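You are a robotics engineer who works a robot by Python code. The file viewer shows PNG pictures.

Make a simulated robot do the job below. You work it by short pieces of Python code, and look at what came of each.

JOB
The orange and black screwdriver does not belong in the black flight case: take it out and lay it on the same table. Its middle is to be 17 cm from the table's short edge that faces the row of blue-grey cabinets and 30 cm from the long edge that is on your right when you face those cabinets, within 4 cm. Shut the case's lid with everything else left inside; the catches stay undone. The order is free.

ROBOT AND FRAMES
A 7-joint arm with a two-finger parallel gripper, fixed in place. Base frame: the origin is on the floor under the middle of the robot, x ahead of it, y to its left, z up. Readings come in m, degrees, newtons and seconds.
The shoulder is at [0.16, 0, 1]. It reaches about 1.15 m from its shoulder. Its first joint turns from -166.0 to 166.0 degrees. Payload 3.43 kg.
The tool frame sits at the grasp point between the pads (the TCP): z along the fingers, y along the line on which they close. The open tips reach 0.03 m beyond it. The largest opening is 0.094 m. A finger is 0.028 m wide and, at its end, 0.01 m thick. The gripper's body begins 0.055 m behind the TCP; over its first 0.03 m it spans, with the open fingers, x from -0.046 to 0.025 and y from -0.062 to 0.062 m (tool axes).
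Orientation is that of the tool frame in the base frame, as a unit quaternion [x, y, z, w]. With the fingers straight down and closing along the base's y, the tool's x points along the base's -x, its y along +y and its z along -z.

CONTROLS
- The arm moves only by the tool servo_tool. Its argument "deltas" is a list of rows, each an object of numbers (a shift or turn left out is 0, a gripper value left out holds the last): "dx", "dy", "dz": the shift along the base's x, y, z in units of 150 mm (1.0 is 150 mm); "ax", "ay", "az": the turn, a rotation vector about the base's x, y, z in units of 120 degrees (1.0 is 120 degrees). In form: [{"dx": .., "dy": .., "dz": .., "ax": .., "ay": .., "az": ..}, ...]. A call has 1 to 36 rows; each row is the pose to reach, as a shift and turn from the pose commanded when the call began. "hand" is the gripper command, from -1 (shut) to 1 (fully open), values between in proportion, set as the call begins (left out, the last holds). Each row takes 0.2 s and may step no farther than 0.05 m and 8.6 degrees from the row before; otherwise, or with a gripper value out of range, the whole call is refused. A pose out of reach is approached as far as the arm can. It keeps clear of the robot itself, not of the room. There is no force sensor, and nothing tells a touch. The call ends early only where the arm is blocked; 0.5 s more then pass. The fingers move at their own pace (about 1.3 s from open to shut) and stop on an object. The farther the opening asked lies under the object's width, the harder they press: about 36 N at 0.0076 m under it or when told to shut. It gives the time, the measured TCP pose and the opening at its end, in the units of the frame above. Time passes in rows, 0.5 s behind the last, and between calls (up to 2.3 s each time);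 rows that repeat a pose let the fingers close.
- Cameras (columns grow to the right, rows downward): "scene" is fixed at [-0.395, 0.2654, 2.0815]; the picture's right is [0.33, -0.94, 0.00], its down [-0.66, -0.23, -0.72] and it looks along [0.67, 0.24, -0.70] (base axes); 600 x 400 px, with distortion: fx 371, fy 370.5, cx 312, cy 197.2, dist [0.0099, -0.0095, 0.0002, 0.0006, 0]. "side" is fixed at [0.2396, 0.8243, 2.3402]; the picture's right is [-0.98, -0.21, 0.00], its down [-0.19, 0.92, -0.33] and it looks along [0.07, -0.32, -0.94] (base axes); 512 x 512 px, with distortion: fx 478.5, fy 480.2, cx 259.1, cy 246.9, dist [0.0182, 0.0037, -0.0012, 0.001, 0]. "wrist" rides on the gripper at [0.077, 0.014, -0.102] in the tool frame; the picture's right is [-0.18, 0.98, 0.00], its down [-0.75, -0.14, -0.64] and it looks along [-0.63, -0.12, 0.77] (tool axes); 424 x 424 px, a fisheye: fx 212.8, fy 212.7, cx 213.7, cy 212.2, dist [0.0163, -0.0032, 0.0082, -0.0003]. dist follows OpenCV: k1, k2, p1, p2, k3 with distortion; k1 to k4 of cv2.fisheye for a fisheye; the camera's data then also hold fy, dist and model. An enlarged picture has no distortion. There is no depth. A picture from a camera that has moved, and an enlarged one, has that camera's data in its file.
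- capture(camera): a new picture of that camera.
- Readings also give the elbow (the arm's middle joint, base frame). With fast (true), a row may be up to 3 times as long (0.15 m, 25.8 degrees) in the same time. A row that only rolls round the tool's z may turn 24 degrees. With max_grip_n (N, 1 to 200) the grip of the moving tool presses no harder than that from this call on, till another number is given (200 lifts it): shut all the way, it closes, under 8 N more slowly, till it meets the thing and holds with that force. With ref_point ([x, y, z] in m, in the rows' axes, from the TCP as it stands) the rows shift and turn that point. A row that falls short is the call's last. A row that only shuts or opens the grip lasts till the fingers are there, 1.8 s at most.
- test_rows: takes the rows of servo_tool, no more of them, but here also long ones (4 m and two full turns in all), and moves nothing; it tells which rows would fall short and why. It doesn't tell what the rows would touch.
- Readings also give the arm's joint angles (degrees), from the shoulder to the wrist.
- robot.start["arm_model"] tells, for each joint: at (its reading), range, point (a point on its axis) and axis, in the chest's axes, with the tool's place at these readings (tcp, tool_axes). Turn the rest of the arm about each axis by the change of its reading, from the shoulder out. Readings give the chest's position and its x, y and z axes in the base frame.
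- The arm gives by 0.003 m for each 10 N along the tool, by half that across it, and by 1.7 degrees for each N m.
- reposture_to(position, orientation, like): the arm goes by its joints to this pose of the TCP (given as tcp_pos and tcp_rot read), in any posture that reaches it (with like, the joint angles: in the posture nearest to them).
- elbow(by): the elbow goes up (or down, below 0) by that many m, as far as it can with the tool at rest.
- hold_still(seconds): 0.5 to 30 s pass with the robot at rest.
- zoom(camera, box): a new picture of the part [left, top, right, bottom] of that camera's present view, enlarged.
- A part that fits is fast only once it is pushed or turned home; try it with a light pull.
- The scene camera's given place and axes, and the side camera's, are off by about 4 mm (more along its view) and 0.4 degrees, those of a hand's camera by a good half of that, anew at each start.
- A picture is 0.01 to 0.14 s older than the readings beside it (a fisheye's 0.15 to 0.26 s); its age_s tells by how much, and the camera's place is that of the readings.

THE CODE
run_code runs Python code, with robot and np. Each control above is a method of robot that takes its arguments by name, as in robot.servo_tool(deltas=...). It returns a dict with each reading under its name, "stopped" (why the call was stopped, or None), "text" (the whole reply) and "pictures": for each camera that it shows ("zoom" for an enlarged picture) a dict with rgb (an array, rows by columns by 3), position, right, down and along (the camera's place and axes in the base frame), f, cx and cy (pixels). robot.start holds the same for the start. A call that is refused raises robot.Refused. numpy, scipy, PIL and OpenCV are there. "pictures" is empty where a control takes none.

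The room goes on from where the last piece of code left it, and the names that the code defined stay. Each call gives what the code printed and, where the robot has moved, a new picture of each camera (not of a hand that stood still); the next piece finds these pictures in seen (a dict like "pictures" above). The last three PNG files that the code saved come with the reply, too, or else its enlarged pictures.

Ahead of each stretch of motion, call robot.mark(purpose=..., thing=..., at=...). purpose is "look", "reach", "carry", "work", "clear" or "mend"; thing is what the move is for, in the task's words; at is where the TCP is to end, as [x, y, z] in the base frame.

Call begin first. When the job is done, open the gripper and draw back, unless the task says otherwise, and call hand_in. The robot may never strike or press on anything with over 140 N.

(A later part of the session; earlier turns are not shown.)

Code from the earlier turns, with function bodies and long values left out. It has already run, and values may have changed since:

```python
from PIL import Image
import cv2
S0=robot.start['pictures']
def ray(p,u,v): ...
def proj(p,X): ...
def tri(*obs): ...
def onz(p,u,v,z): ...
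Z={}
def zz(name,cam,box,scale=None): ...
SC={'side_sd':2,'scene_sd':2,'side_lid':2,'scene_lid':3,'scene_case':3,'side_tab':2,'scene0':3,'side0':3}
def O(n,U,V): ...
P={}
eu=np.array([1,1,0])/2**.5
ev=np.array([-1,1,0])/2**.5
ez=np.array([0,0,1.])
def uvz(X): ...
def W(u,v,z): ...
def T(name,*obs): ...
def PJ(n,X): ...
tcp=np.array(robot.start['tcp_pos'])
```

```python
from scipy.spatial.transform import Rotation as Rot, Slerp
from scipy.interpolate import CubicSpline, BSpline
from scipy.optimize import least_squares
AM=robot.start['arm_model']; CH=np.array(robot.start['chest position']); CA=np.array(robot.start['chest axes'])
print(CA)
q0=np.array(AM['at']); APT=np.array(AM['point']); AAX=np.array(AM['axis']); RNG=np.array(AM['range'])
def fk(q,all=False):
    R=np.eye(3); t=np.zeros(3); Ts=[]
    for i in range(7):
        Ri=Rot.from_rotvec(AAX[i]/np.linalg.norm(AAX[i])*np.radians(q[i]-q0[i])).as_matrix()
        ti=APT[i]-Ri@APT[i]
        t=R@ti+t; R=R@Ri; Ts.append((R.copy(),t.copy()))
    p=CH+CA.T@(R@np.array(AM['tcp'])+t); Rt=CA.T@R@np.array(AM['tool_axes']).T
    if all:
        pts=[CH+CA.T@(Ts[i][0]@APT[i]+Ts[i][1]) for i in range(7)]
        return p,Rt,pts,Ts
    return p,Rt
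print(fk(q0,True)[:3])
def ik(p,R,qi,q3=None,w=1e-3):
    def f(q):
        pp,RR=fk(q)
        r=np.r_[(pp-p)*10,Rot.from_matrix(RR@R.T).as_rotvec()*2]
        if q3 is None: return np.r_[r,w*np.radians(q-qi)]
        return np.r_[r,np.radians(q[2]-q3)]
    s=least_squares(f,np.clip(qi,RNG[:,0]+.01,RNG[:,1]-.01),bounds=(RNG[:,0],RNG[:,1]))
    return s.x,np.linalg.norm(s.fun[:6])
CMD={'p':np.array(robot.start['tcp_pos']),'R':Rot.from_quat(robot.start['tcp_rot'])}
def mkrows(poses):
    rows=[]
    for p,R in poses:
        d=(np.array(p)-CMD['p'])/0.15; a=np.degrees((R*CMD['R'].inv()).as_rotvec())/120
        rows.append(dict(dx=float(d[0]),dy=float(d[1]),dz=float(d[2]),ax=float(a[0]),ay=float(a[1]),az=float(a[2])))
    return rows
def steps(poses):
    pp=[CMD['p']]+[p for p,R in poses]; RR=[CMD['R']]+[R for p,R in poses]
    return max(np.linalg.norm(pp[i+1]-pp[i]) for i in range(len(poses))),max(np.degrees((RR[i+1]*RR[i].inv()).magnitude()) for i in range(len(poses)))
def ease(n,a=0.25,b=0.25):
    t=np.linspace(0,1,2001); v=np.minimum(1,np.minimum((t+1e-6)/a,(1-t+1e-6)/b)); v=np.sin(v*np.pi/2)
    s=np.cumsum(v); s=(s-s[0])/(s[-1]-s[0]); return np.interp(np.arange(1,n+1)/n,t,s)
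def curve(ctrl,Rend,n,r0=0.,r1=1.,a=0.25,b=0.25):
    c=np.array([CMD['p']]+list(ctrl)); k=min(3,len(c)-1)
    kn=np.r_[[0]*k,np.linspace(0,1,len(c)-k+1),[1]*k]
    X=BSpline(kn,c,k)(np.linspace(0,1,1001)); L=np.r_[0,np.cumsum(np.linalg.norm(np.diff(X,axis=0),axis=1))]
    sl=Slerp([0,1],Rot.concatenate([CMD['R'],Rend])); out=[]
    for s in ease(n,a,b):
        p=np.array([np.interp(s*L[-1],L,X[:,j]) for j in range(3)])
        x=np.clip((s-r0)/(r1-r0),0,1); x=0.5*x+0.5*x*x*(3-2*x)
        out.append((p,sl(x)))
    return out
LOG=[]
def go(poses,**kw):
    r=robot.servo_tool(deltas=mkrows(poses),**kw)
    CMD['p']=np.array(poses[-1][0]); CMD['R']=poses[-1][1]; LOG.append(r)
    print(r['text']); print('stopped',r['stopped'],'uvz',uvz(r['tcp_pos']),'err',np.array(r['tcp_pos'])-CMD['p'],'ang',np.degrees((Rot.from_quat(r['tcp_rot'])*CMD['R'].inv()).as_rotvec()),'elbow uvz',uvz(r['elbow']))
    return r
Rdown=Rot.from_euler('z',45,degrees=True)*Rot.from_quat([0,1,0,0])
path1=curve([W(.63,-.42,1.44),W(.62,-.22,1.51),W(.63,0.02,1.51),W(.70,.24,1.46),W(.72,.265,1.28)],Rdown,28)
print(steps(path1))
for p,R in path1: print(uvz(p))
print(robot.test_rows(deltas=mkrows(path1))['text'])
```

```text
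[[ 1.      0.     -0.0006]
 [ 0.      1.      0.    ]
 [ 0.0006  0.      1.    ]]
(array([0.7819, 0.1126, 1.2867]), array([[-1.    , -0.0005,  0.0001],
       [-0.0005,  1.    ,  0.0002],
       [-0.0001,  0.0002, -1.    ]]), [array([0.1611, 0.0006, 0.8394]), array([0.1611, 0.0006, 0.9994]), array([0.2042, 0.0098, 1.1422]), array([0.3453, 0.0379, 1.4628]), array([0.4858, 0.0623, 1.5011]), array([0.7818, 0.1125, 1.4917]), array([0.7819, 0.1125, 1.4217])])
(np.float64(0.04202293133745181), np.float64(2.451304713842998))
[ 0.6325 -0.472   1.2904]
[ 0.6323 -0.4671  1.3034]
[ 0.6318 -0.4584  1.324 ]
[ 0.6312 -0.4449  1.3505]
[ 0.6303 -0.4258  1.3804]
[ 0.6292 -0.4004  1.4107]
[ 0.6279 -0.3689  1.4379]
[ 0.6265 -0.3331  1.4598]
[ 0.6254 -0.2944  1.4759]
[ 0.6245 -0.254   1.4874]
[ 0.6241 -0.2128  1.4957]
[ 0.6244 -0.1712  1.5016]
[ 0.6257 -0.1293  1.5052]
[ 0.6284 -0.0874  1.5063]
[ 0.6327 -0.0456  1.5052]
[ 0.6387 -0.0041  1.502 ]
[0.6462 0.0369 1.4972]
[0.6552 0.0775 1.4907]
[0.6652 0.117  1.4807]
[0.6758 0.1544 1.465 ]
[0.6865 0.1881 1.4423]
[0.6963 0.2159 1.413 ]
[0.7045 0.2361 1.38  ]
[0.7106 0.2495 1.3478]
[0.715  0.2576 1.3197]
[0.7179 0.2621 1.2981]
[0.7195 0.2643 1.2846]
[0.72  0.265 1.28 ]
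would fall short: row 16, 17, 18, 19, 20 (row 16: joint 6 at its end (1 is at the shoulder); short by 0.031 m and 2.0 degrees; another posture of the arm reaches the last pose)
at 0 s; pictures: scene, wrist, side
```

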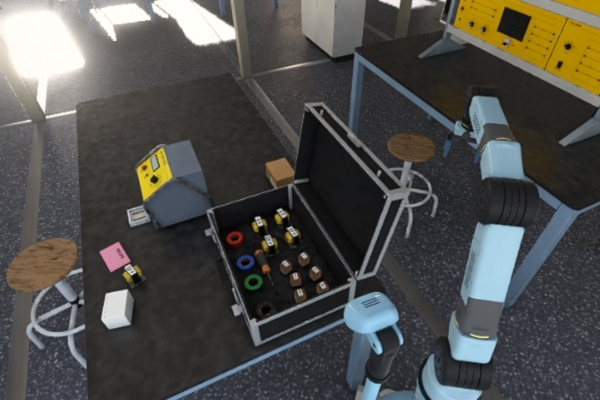

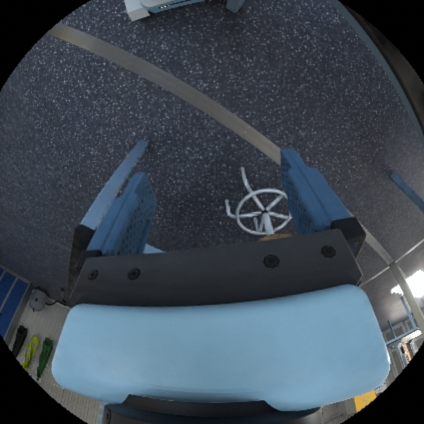

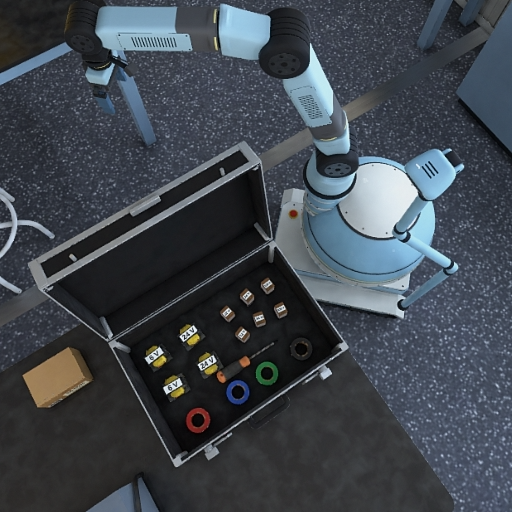

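```python
def lean(poses,axis,deg,s0=0,s1=1):
    n=len(poses); out=[]
    pp=np.array([CMD['p']]+[p for p,R in poses]); L=np.cumsum(np.linalg.norm(np.diff(pp,axis=0),axis=1)); L/=L[-1]
    for (p,R),s in zip(poses,L):
        x=np.clip((s-s0)/(s1-s0),0,1)
        out.append((p,Rot.from_rotvec(np.array(axis)*np.radians(deg)*np.sin(np.pi*x))*R))
    return out
base=curve([W(.62,-.42,1.44),W(.60,-.22,1.51),W(.61,0.02,1.51),W(.69,.24,1.45),W(.72,.265,1.26)],Rdown,28)
path1=lean(base,-ev,22)
print(steps(path1))
q=q0.copy()
for p,R in path1:
    q,e=ik(p,R.as_matrix(),q,q3=0)
    pts=fk(q,True)[2]
    print(uvz(p),uvz(R.apply([0,0,1])),np.round(q),round(e,4),uvz(pts[3]))
print(robot.test_rows(deltas=mkrows(path1))['text'])
```

```text
(np.float64(0.04277054122287147), np.float64(3.1320022222761055))
[ 0.6322 -0.472   1.2905] [ 0.006 -0.    -1.   ] [-10.  17.  -0.  74.   0.  88.  10.] 0.0 [ 0.2673 -0.2196  1.4635]
[ 0.6311 -0.467   1.3037] [ 0.0234  0.     -0.9997] [-10.  16.  -0.  74.   1.  89.  10.] 0.0 [ 0.2628 -0.216   1.4658]
[ 0.6293 -0.4581  1.3245] [ 0.0513  0.     -0.9987] [-11.  15.  -0.  73.   2.  90.  10.] 0.0 [ 0.2556 -0.21    1.4693]
[ 0.6267 -0.4444  1.3514] [ 0.0878 -0.     -0.9961] [-11.  14.   0.  71.   3.  91.   9.] 0.0 [ 0.2462 -0.2018  1.4736]
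[ 0.6236 -0.4249  1.3816] [ 0.1302  0.     -0.9915] [-12.  12.   0.  70.   4.  92.   9.] 0.0 [ 0.2349 -0.1913  1.4784]
[ 0.62   -0.3989  1.4122] [ 0.1751  0.     -0.9846] [-14.  10.   0.  69.   5.  93.  10.] 0.0 [ 0.2216 -0.1786  1.4834]
[ 0.6163 -0.3667  1.4395] [ 0.2188  0.     -0.9758] [-16.   7.   0.  68.   6.  93.  10.] 0.0 [ 0.2064 -0.1645  1.4882]
[ 0.6128 -0.3301  1.4612] [ 0.2585 -0.     -0.966 ] [-19.   5.   0.  69.   6.  93.  12.] 0.0 [ 0.19   -0.1503  1.4923]
[ 0.6098 -0.2906  1.4772] [ 0.2931 -0.     -0.9561] [-23.   2.   0.  70.   6.  92.  13.] 0.0 [ 0.173  -0.1374  1.4954]
[ 0.6075 -0.2494  1.4885] [ 0.322  -0.     -0.9467] [-27.   0.   0.  71.   6.  91.  15.] 0.0 [ 0.157  -0.1271  1.4974]
[ 0.606  -0.2074  1.4966] [ 0.3449  0.     -0.9387] [-32.  -1.   0.  72.   4.  90.  18.] 0.0 [ 0.144  -0.1201  1.4985]
[ 0.6056 -0.165   1.5023] [ 0.3614  0.     -0.9324] [-38.  -2.   0.  72.   3.  89.  21.] 0.0 [ 0.1355 -0.1161  1.499 ]
[ 0.6067 -0.1224  1.5054] [ 0.3713  0.     -0.9285] [-44.  -3.   0.  72.   0.  89.  24.] 0.0 [ 0.1328 -0.1139  1.4991]
[ 0.6098 -0.0797  1.5058] [ 0.3746  0.     -0.9272] [-50.  -2.   0.  72.  -2.  89.  27.] 0.0 [ 0.1365 -0.1117  1.499 ]
[ 0.6148 -0.0373  1.5037] [ 0.3712 -0.     -0.9286] [-55.  -1.   0.  71.  -4.  89.  30.] 0.0 [ 0.1466 -0.1077  1.4984]
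[0.6219 0.0046 1.4993] [ 0.3611 -0.     -0.9325] [-60.   1.   0.  69.  -5.  90.  32.] 0.0 [ 0.1625 -0.1004  1.4969]
[0.6309 0.046  1.4932] [ 0.3445  0.     -0.9388] [-65.   3.   0.  66.  -7.  91.  34.] 0.0 [ 0.1833 -0.0889  1.4941]
[0.6415 0.0865 1.4848] [ 0.3216 -0.     -0.9469] [-68.   7.   0.  63.  -7.  92.  35.] 0.0 [ 0.2074 -0.0731  1.489 ]
[0.6532 0.1256 1.472 ] [ 0.2926  0.     -0.9562] [-72.  10.   0.  60.  -8.  94.  36.] 0.0 [ 0.2329 -0.0543  1.4816]
[0.6657 0.1619 1.4533] [ 0.2579  0.     -0.9662] [-74.  14.   0.  58.  -7.  95.  36.] 0.0 [ 0.2574 -0.0344  1.472 ]
[0.6781 0.1938 1.4277] [ 0.2182  0.     -0.9759] [-76.  18.   0.  56.  -6.  96.  36.] 0.0 [ 0.2793 -0.0159  1.4612]
[0.6897 0.2195 1.3961] [ 0.1744 -0.     -0.9847] [-77.  21.   0.  56.  -5.  95.  36.] 0.0 [ 0.2975 -0.0005  1.4507]
[0.6995 0.2381 1.3618] [ 0.1295  0.     -0.9916] [-77.  23.  -0.  56.  -4.  94.  35.] 0.0 [0.3122 0.011  1.4414]
[0.7073 0.2504 1.3288] [ 0.0872 -0.     -0.9962] [-77.  25.  -0.  58.  -3.  93.  34.] 0.0 [0.3239 0.0191 1.4336]
[0.7131 0.258  1.3002] [ 0.0508 -0.     -0.9987] [-77.  26.   0.  59.  -2.  92.  33.] 0.0 [0.3331 0.0246 1.4273]
[0.717  0.2622 1.2783] [ 0.0231 -0.     -0.9997] [-77.  27.   0.  60.  -1.  91.  33.] 0.0 [0.34   0.0283 1.4225]
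[0.7193 0.2644 1.2646] [ 0.0058 -0.     -1.    ] [-77.  28.   0.  61.  -0.  91.  32.] 0.0 [0.3442 0.0304 1.4195]
[0.72  0.265 1.26 ] [ 0.  0. -1.] [-77.  28.   0.  61.   0.  90.  32.] 0.0 [0.3457 0.0311 1.4185]
every row is in reach
at 0 s; pictures: scene, wrist, side
```

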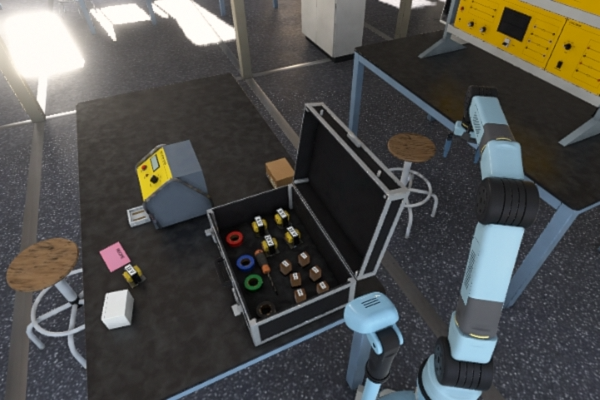

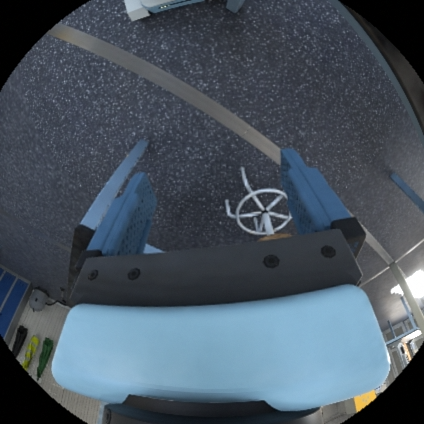

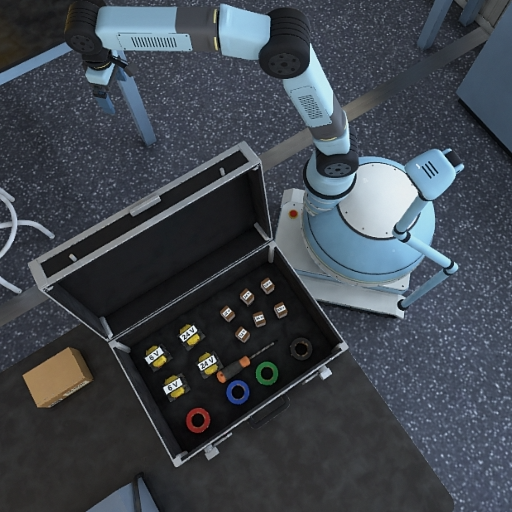

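```python
def zat(name,cam,X,scale=None,half=None):
    c=proj(S0[cam],X); 
    if cam=='side': h=half or 43; box=[c[0]-h,c[1]-h,c[0]+h,c[1]+h]; lim=(512,512); s=2
    else: h=half or 50; box=[c[0]-h,c[1]-h*.66,c[0]+h,c[1]+h*.66]; lim=(600,400); s=2
    box=np.array(box)
    for j in (0,1):
        if box[j]<0: box[[j,j+2]]-=box[j]
        if box[j+2]>lim[j]: box[[j,j+2]]-=box[j+2]-lim[j]
    r=robot.zoom(camera=cam,box=[int(round(b)) for b in box]); p=r['pictures']['zoom']; Z[name]=p; SC[name]=scale or s
    im=Image.fromarray(p['rgb']); im=im.resize((im.width*SC[name],im.height*SC[name]),Image.LANCZOS); im.save(name+'.png')
    return p
for nm,X in [('tgt',W(.62,.62,.895)),('lidnear',W(.50,-.05,1.39)),('lidfar',W(.95,-.05,1.39)),('hfar',W(.99,.04,1.03)),('ffar',W(.95,.41,1.0)),('fnear',W(.50,.42,.98))]:
    for cam in ('side','scene'): zat(cam+'_'+nm,cam,X)
def rect(p,u0,u1,v0,v1,z,res=0.001):
    us=np.arange(u0,u1,res); vs=np.arange(v0,v1,res); U,V=np.meshgrid(us,vs)
    X=U[...,None]*eu+V[...,None]*ev+z*ez-p['position']
    x=X@p['right'];y=X@p['down'];w=X@p['along']
    return cv2.remap(p['rgb'],(p['cx']+p['f']*x/w).astype(np.float32),(p['cy']+p['f']*y/w).astype(np.float32),cv2.INTER_LINEAR)
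a=rect(Z['side_tgt'],.50,.74,.50,.74,.895,.0005); b=rect(Z['scene_tgt'],.50,.74,.50,.74,.895,.0005)
def nrm(a):
    g=a.astype(float).mean(2); m=g>0; g=cv2.GaussianBlur(g,(0,0),3); lo,hi=np.percentile(g[m],[10,97]); return np.clip((g-lo)/(hi-lo)*255,0,255).astype(np.uint8)
Image.fromarray(np.hstack([nrm(a),nrm(b)])).save('tex.png')
```

```text
at 0 s; pictures: side_fnear.png, scene_fnear.png, tex.png
```

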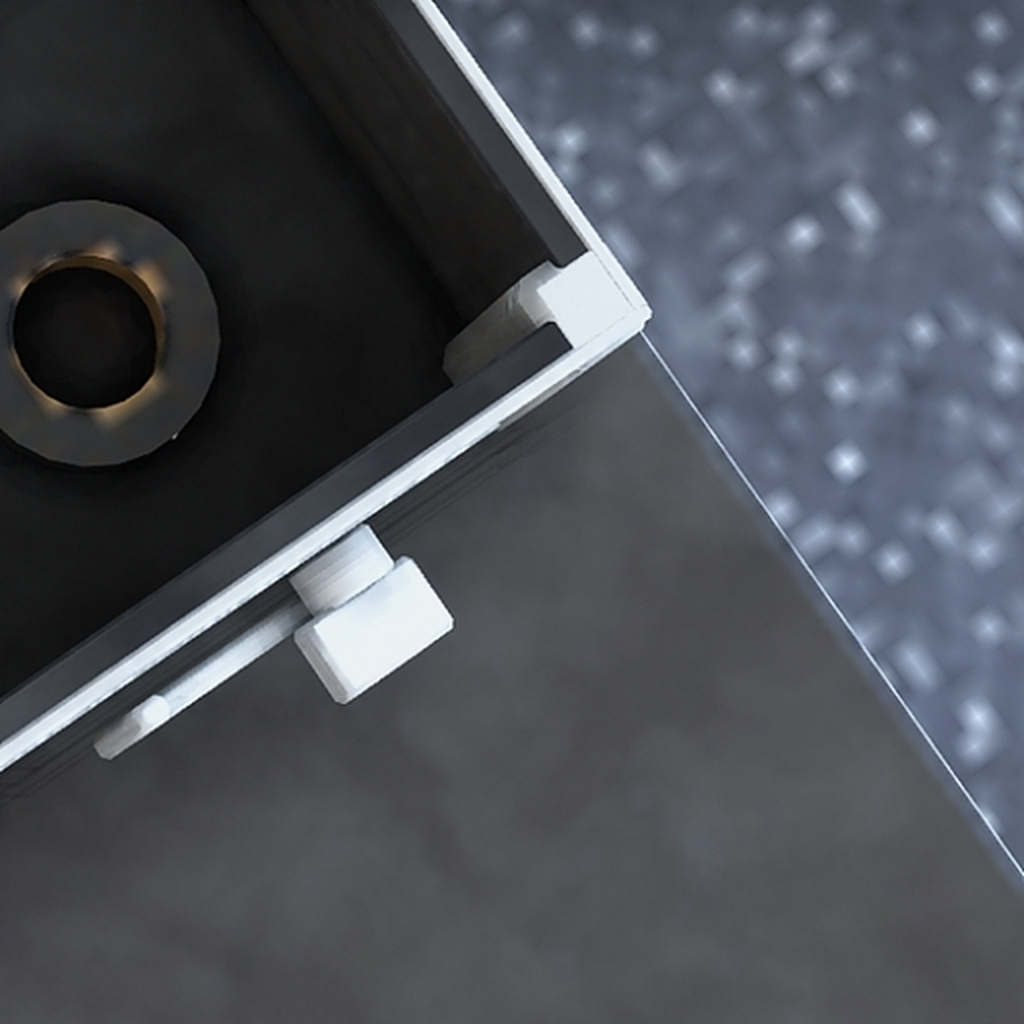

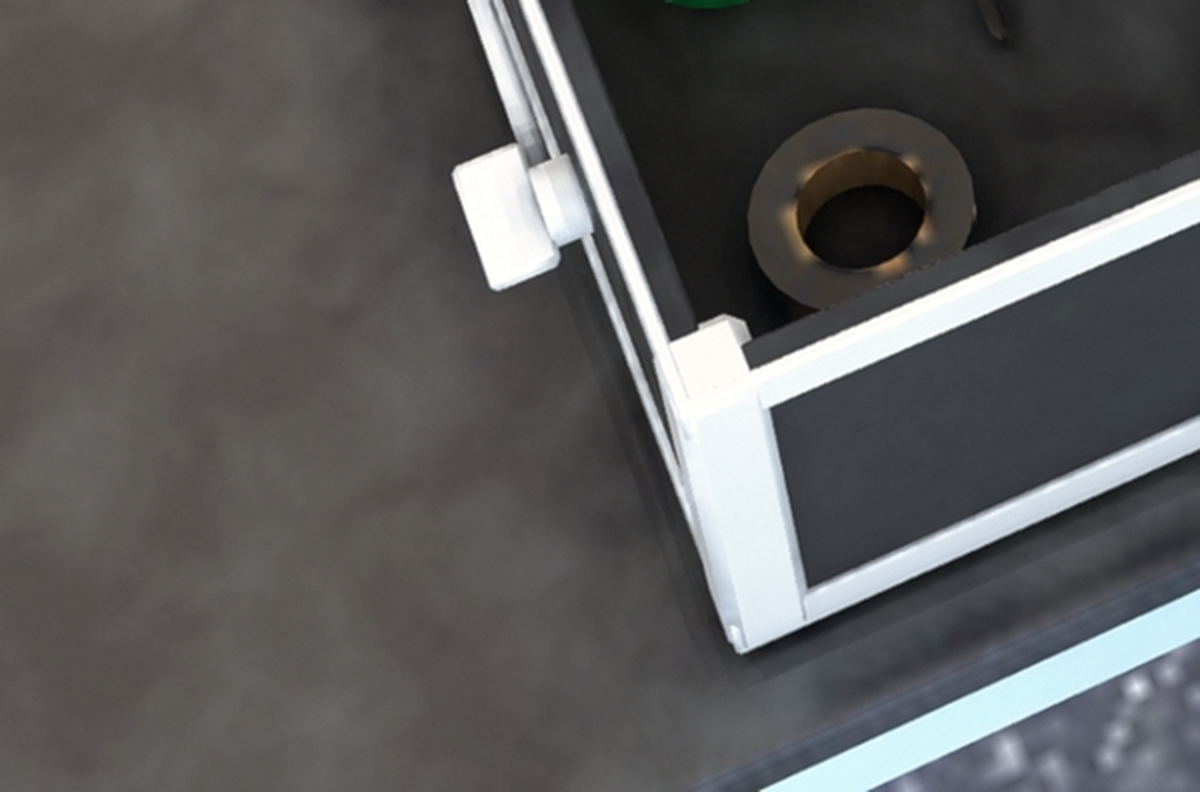

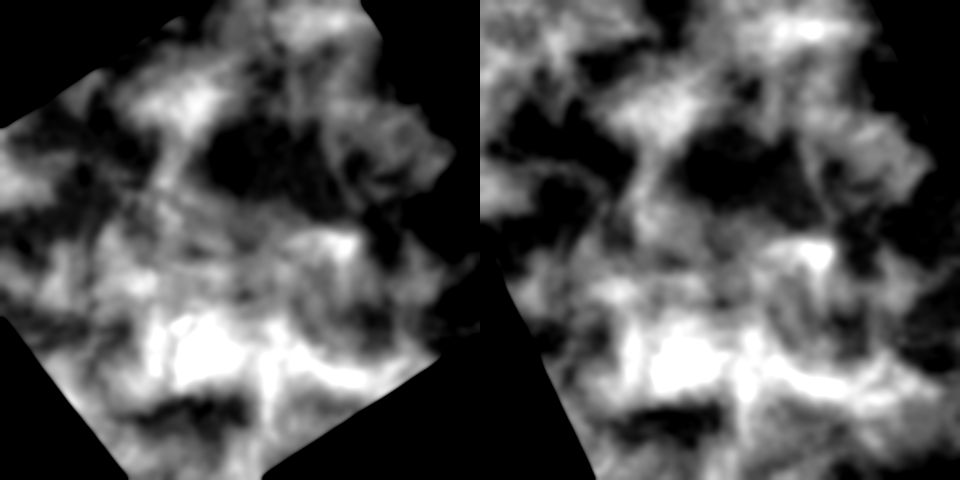

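```python
def match(pa,pb,u0,v0,z,h=0.05,s=0.02,res=.0005,sig=(2,16)):
    def bp(a):
        g=a.astype(np.float32).mean(2); return cv2.GaussianBlur(g,(0,0),sig[0])-cv2.GaussianBlur(g,(0,0),sig[1])
    a=bp(rect(pa,u0-h-s,u0+h+s-1e-6,v0-h-s,v0+h+s-1e-6,z,res)); b=bp(rect(pb,u0-h-s,u0+h+s-1e-6,v0-h-s,v0+h+s-1e-6,z,res))
    k=int(round(s/res)); m=cv2.matchTemplate(b,a[k:-k,k:-k],cv2.TM_CCOEFF_NORMED); j,i=np.unravel_index(m.argmax(),m.shape)
    A=W(u0,v0,z); B=W(u0+(i-k)*res,v0+(j-k)*res,z)
    oa=(pa,*proj(pa,A)); ob=(pb,*proj(pb,B)); X,e=tri(oa,ob)
    return uvz(X),e,m.max(),oa,ob
tabm=match(Z['side_tgt'],Z['scene_tgt'],.62,.62,.895); print(tabm[:3])
base=curve([W(.66,-.42,1.44),W(.66,-.22,1.51),W(.66,0.02,1.51),W(.69,.21,1.47),W(.715,.255,1.34)],Rdown,26)
path1=lean(base,-ev,24)
print(steps(path1))
for p,R in path1[8:]: print(uvz(p),uvz(R.apply([0,0,1])))
tr=robot.test_rows(deltas=mkrows(path1))['text']; print(tr)
if 'every row is in reach' in tr:
    robot.mark(purpose='reach',thing='orange and black screwdriver',at=[float(x) for x in W(.728,.272,.942)])
    r=go(path1,hand=0.17)
```

```text
(array([0.6197, 0.6226, 0.8925]), [0.0022, 0.0022], np.float32(0.9136708))
(np.float64(0.04230967669677015), np.float64(3.5528587334680983))
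[ 0.6598 -0.2868  1.4784] [ 0.3411  0.     -0.94  ]
[ 0.66   -0.2459  1.4892] [ 0.3696  0.     -0.9292]
[ 0.66   -0.2043  1.4971] [ 0.3902  0.     -0.9207]
[ 0.6601 -0.1624  1.5026] [ 0.4026 -0.     -0.9154]
[ 0.6606 -0.1202  1.5059] [ 0.4067 -0.     -0.9135]
[ 0.6615 -0.0779  1.5067] [ 0.4025  0.     -0.9154]
[ 0.6632 -0.0357  1.5054] [ 0.39    0.     -0.9208]
[0.6658 0.0064 1.5022] [ 0.3693 -0.     -0.9293]
[0.6694 0.0483 1.4974] [ 0.3406  0.     -0.9402]
[0.6741 0.0897 1.49  ] [ 0.3045 -0.     -0.9525]
[0.6798 0.1298 1.4778] [ 0.2615  0.     -0.9652]
[0.6867 0.167  1.4592] [ 0.2124 -0.     -0.9772]
[0.694  0.1985 1.4341] [ 0.1599  0.     -0.9871]
[0.7011 0.2221 1.4061] [ 0.1088  0.     -0.9941]
[0.707  0.2381 1.3796] [ 0.0638 -0.     -0.998 ]
[0.7114 0.248  1.3583] [ 0.0291  0.     -0.9996]
[0.7141 0.2533 1.3447] [ 0.0073 -0.     -1.    ]
[0.715 0.255 1.34 ] [ 0. -0. -1.]
every row is in reach
t: 6.2
tcp_pos: [0.3245, 0.6852, 1.3417]
tcp_rot: [-0.383, 0.924, 0.002, 0.001]
gripper_width: 0.0548
joint angles: [-62.6, 31.0, 29.3, 49.0, -15.0, 102.7, 39.9]
elbow: [0.2763, 0.2655, 1.4068]
joints allow a turn about the tool's z of: [140.0, -230.0]
chest position: [0.1615, 0.0007, 0.9979]
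chest axes: [[1.0, 0.0, -0.0004], [0.0, 1.0, -0.0001], [0.0004, 0.0001, 1.0]]
stopped None uvz [0.714  0.2551 1.3417] err [-0.0008 -0.0007  0.0017] ang [ 0.2555 -0.0182  0.0282] elbow uvz [ 0.3831 -0.0076  1.4068]
at 6 s; pictures: scene, wrist, side
```

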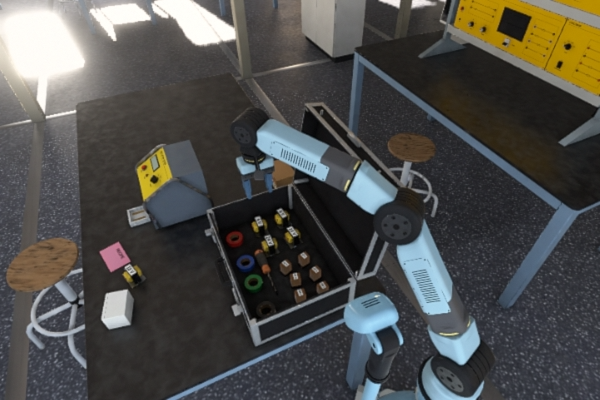

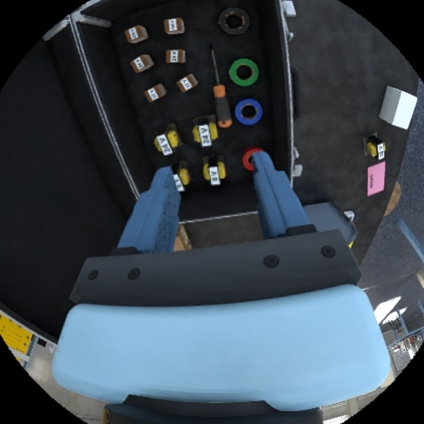

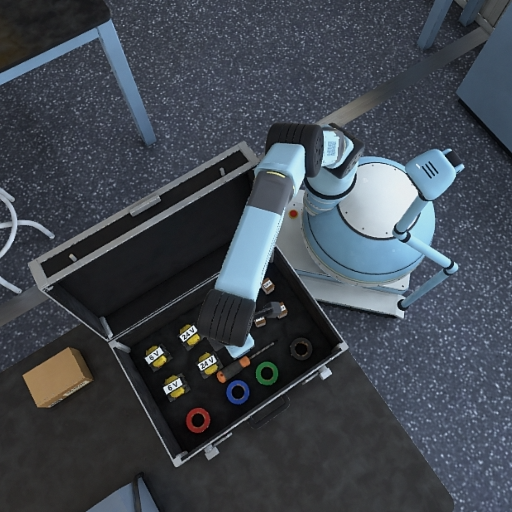

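```python
R1=r
zat('side_elb','side',W(.46,0,1.40),half=60)
zat('scene_elb','scene',W(.46,0,1.40),half=80)
zat('side_lidfar1','side',W(.95,-.05,1.39)); zat('side_ffar1','side',W(.95,.41,1.0))
for a,b in [('side_lidfar','side_lidfar1'),('side_ffar','side_ffar1')]:
    print(cv2.phaseCorrelate(Z[a]['rgb'].mean(2),Z[b]['rgb'].mean(2)))
a=Z['side_lidfar']['rgb'];b=Z['side_lidfar1']['rgb']
Image.fromarray(np.hstack([a,b,np.abs(a.astype(int)-b).clip(0,85).astype(np.uint8)*3])).save('cmp.png')
Image.open('side_elb.png').save('a.png');Image.open('scene_elb.png').save('b.png')
```

```text
((-0.029845146615855356, 0.0024930245444068078), 0.9759077812366882)
((0.006146929005637958, -0.002589282922599523), 0.9719488694071985)
at 6 s; pictures: cmp.png, a.png, b.png
```

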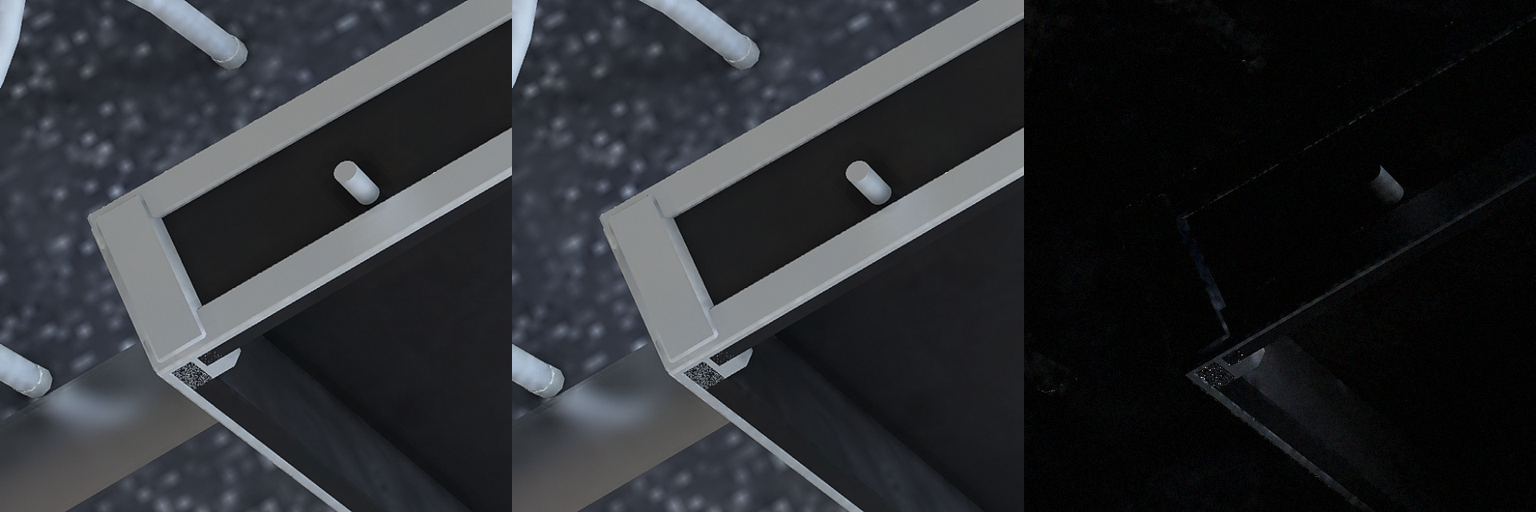

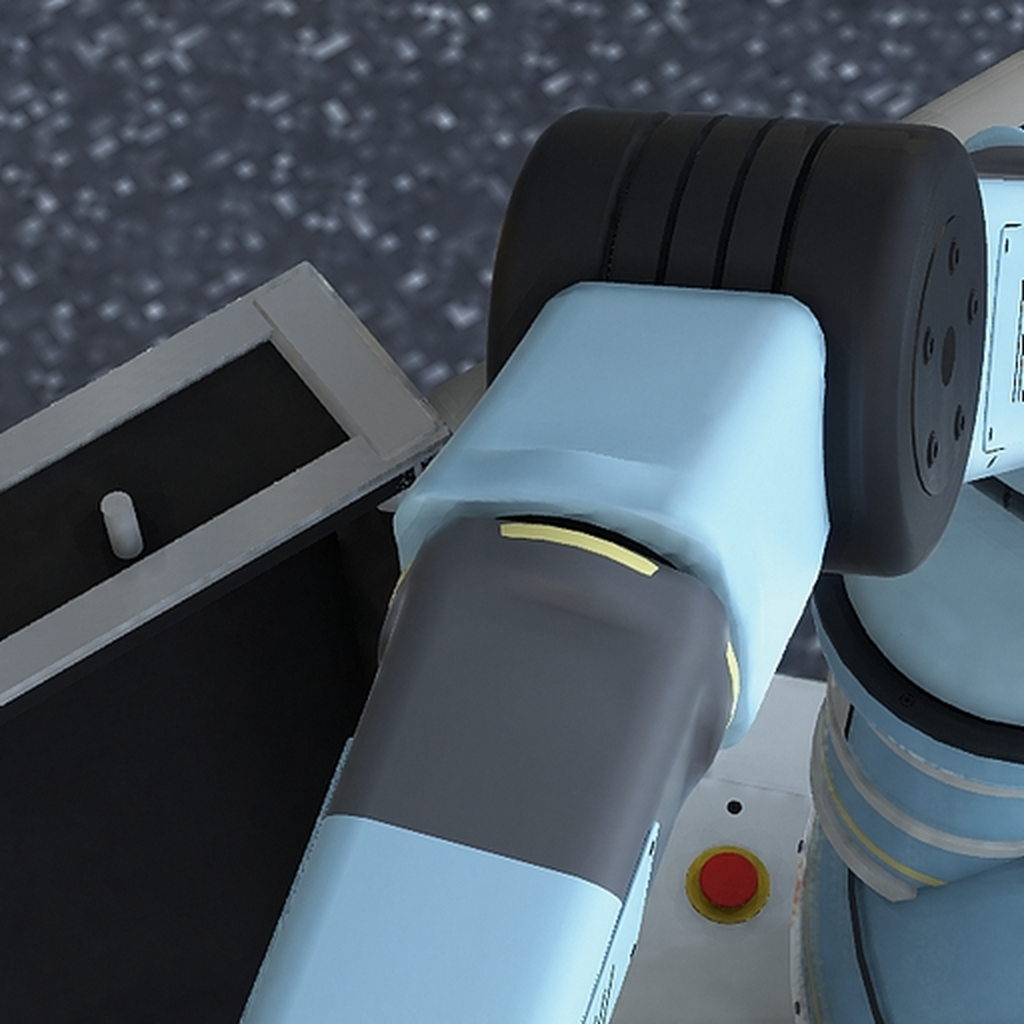

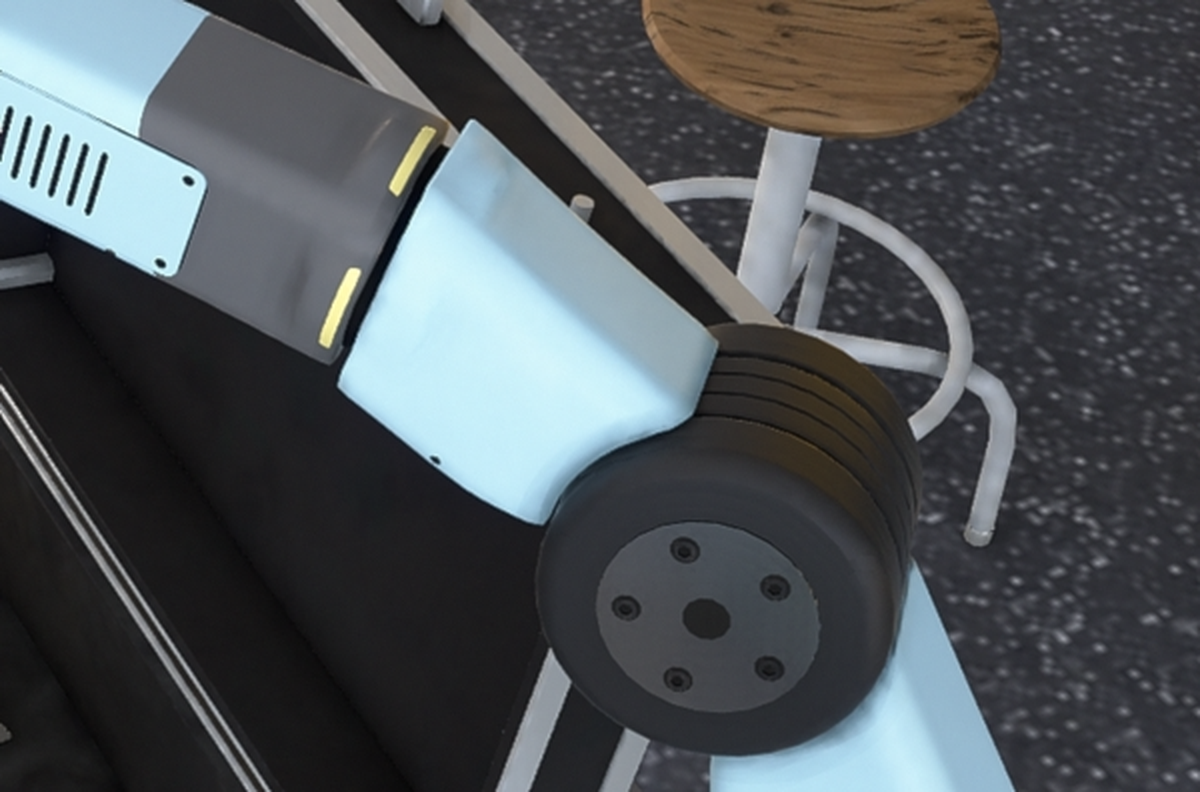

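```python
def jac(q):
    p,R,pts,Ts=fk(q,True); J=np.zeros((6,7))
    for i in range(7):
        a=CA.T@Ts[i][0]@AAX[i]; J[:3,i]=np.cross(a,p-pts[i]); J[3:,i]=a
    return p,R,J
def sim(poses,q,wt=np.ones(7),kn=0.,qr=None,sub=2):
    q=np.array(q,float); out=[]; Wi=np.diag(1/np.array(wt,float))
    p0,R0=fk(q); R0=Rot.from_matrix(R0)
    for p1,R1_ in poses:
        sl=Slerp([0,1],Rot.concatenate([R0,R1_]))
        for s in np.arange(1,sub+1)/sub:
            pt=p0+(p1-p0)*s; Rt=sl(s).as_matrix()
            for it in range(3):
                p,R,J=jac(q); e=np.r_[pt-p,Rot.from_matrix(Rt@R.T).as_rotvec()]
                Jp=Wi@J.T@np.linalg.inv(J@Wi@J.T+1e-6*np.eye(6)); dq=Jp@e
                if kn and it==0: dq+=(np.eye(7)-Jp@J)@(kn*np.radians(qr-q))
                q=q+np.degrees(dq)
        out.append(q.copy()); p0,R0=p1,R1_
    return np.array(out)
print(R1['joint angles'])
print('minnorm',sim(path1,q0)[-1])
for kn in (0.01,0.03,0.1):
    print('start',kn,sim(path1,q0,kn=kn,qr=q0)[-1])
    print('mid',kn,sim(path1,q0,kn=kn,qr=RNG.mean(1))[-1])
# link shapes (start posture, chest axes)
def capsd(X,a,b,r):
    d=b-a; t=np.clip((X-a)@d/(d@d),0,1); return np.linalg.norm(X-a-t[:,None]*d,axis=1)-r
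def cyld(X,c,ax,r,h):
    d=X-c; s=d@ax; rad=np.linalg.norm(d-s[:,None]*ax,axis=1); a=rad-r;b=np.abs(s)-h
    return np.where((a>0)&(b>0),np.hypot(a,b),np.maximum(a,b))
HV,HZ=0.0387,1.036
def lidpts(th):
    th=np.radians(th); rr=np.cos(th)*ev+np.sin(th)*ez; nn=-np.sin(th)*ev+np.cos(th)*ez; out=[]
    for u in np.r_[0.459:0.993:0.02]:
        for r_ in np.linspace(0.003,.367,25):
            for n_ in (0,.036,.072): out.append(W(u,HV,HZ)+r_*rr+n_*nn)
    return np.array(out)
def clear(q,X):
    p,R,pts,Ts=fk(q,True); ax=[CA.T@Ts[i][0]@AAX[i] for i in range(7)]
    d={}
    d['upper']=capsd(X,pts[1],pts[1]+ax[2]*.42,.058).min()
    d['upper2']=capsd(X,pts[1]+ax[2]*.35,pts[3],.055).min()
    d['elbow']=cyld(X,pts[3],ax[3],.056,.058).min()
    d['fore0']=capsd(X,pts[3],pts[4],.05).min()
    d['fore']=capsd(X,pts[4],pts[5],.05).min()
    d['wrist']=capsd(X,pts[5],pts[5]+ax[6]*.08,.055).min()
    return {k:round(float(v),3) for k,v in d.items()}
LP=lidpts(100); HEAD=np.array([W(.19,.206,1.39)])
q1=np.array(R1['joint angles']); print(clear(q1,LP),min(clear(q1,HEAD).values()))
for z in (1.34,1.25,1.15,1.05,.94):
    for q3 in (10,0,-10,-20):
        q,e=ik(W(.725,.27,z),Rdown.as_matrix(),q1,q3=q3); print(z,q3,np.round(q),uvz(fk(q,True)[2][3]),min(clear(q,LP).values()),min(clear(q,HEAD).values()))
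```

```text
[-62.6, 31.0, 29.3, 49.0, -15.0, 102.7, 39.9]
minnorm [-62.5928  31.0786  29.1485  49.0079 -14.9405 102.7996  39.7427]
start 0.01 [-63.5944  30.8046  26.9156  49.0076 -13.7421 102.6376  39.0928]
mid 0.01 [-62.928   30.9838  28.3972  49.0078 -14.5358 102.7434  39.5235]
start 0.03 [-65.2203  30.4166  23.3628  49.0072 -11.8616 102.4105  38.0683]
mid 0.03 [-64.2285  30.6453  25.5202  49.0074 -12.9999 102.544   38.6891]
start 0.1 [-68.2512  29.859   16.9238  49.0062  -8.5224 102.089   36.2375]
mid 0.1 [-67.6327  29.9565  18.2218  49.0064  -9.1893 102.1448  36.6042]
{'upper': 0.081, 'upper2': 0.024, 'elbow': 0.008, 'fore0': 0.018, 'fore': 0.074, 'wrist': 0.234} 0.218
1.34 10 [-73.  32.  10.  44.  -6. 104.  35.] [0.3793 0.0342 1.3969] 0.034 0.191
1.34 0 [-77.  32.   0.  44.   0. 104.  32.] [0.3704 0.0473 1.3977] 0.044 0.173
1.34 -10 [-82.  32. -10.  44.   6. 104.  29.] [0.3625 0.061  1.3969] 0.054 0.154
1.34 -20 [-86.  33. -20.  44.  11. 104.  27.] [0.3555 0.0753 1.3946] 0.066 0.135
1.25 10 [-71.  29.  10.  61.  -5.  90.  35.] [0.3619 0.0181 1.4135] 0.034 0.192
1.25 0 [-77.  29.   0.  61.   0.  90.  32.] [0.3507 0.0349 1.4143] 0.05 0.172
1.25 -10 [-83.  29. -10.  61.   5.  90.  29.] [0.3404 0.0524 1.4135] 0.066 0.151
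1.25 -20 [-88.  30. -20.  61.  10.  90.  26.] [0.3309 0.0706 1.4108] 0.082 0.127
1.15 10 [-71.  30.  10.  74.  -5.  77.  36.] [0.3653 0.0163 1.412 ] 0.029 0.195
1.15 0 [-77.  29.   0.  74.   0.  77.  32.] [0.3523 0.036  1.413 ] 0.049 0.172
1.15 -10 [-83.  30. -10.  74.   5.  77.  29.] [0.3402 0.0562 1.412 ] 0.069 0.148
1.15 -20 [-90.  30. -20.  74.  10.  78.  25.] [0.3288 0.0773 1.4089] 0.089 0.121
1.05 10 [-71.  32.  10.  82.  -6.  66.  36.] [0.3842 0.0238 1.3974] 0.022 0.2
1.05 0 [-77.  32.   0.  82.   0.  66.  32.] [0.3693 0.0466 1.3986] 0.044 0.173
1.05 -10 [-84.  32. -10.  82.   6.  66.  28.] [0.3552 0.0699 1.3974] 0.067 0.144
1.05 -20 [-90.  33. -20.  82.  12.  66.  23.] [0.3416 0.0942 1.3934] 0.09 0.114
0.94 10 [-70.  38.  10.  88.  -8.  55.  38.] [0.4175 0.039  1.3666] 0.011 0.21
0.94 0 [-77.  38.   0.  88.   0.  54.  32.] [0.4002 0.066  1.3684] 0.037 0.179
0.94 -10 [-84.  38. -10.  88.   8.  55.  27.] [0.3834 0.0934 1.3666] 0.064 0.147
0.94 -20 [-90.  39. -20.  88.  15.  55.  21.] [0.367  0.1216 1.3613] 0.092 0.118
at 6 s; pictures: none, as the robot has not moved
```

```python
W1=seen['wrist']; Z['wrist1']=W1; SC['wrist1']=1
print({a:b for a,b in W1.items() if a!='rgb'})
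zz('w1_sd','wrist',[170,30,280,140],2); SC['w1_sd']=2
zz('w1_hinge','wrist',[40,0,140,100],2); SC['w1_hinge']=2
zat('scene_grip1','scene',np.array(R1['tcp_pos'])+[0,0,.04],scale=3)
```

```text
{'position': array([0.2575, 0.6408, 1.4424]), 'right': array([-0.5643,  0.8255,  0.0026]), 'down': array([0.6334, 0.431 , 0.6427]), 'along': array([ 0.5295,  0.3644, -0.766 ]), 'f': 212.8, 'cx': 213.7, 'cy': 212.2, 'fy': 212.7, 'dist': array([ 0.0163, -0.0032,  0.0082, -0.0003]), 'model': 'fisheye', 'age_s': 0.229}
w1_sd (424, 424, 3) {'position': array([0.2575, 0.6408, 1.4424]), 'right': array([-0.5643,  0.8255,  0.0026]), 'down': array([0.6334, 0.431 , 0.6427]), 'along': array([ 0.5295,  0.3644, -0.766 ]), 'f': 512.8, 'cx': 172.5, 'cy': 604.6, 'age_s': 0.229}
w1_hinge (424, 424, 3) {'position': array([0.2575, 0.6408, 1.4424]), 'right': array([-0.5643,  0.8255,  0.0026]), 'down': array([0.6334, 0.431 , 0.6427]), 'along': array([ 0.5295,  0.3644, -0.766 ]), 'f': 242.7, 'cx': 520.4, 'cy': 520.4, 'age_s': 0.229}
at 6 s; pictures: w1_sd.png, w1_hinge.png, scene_grip1.png
```

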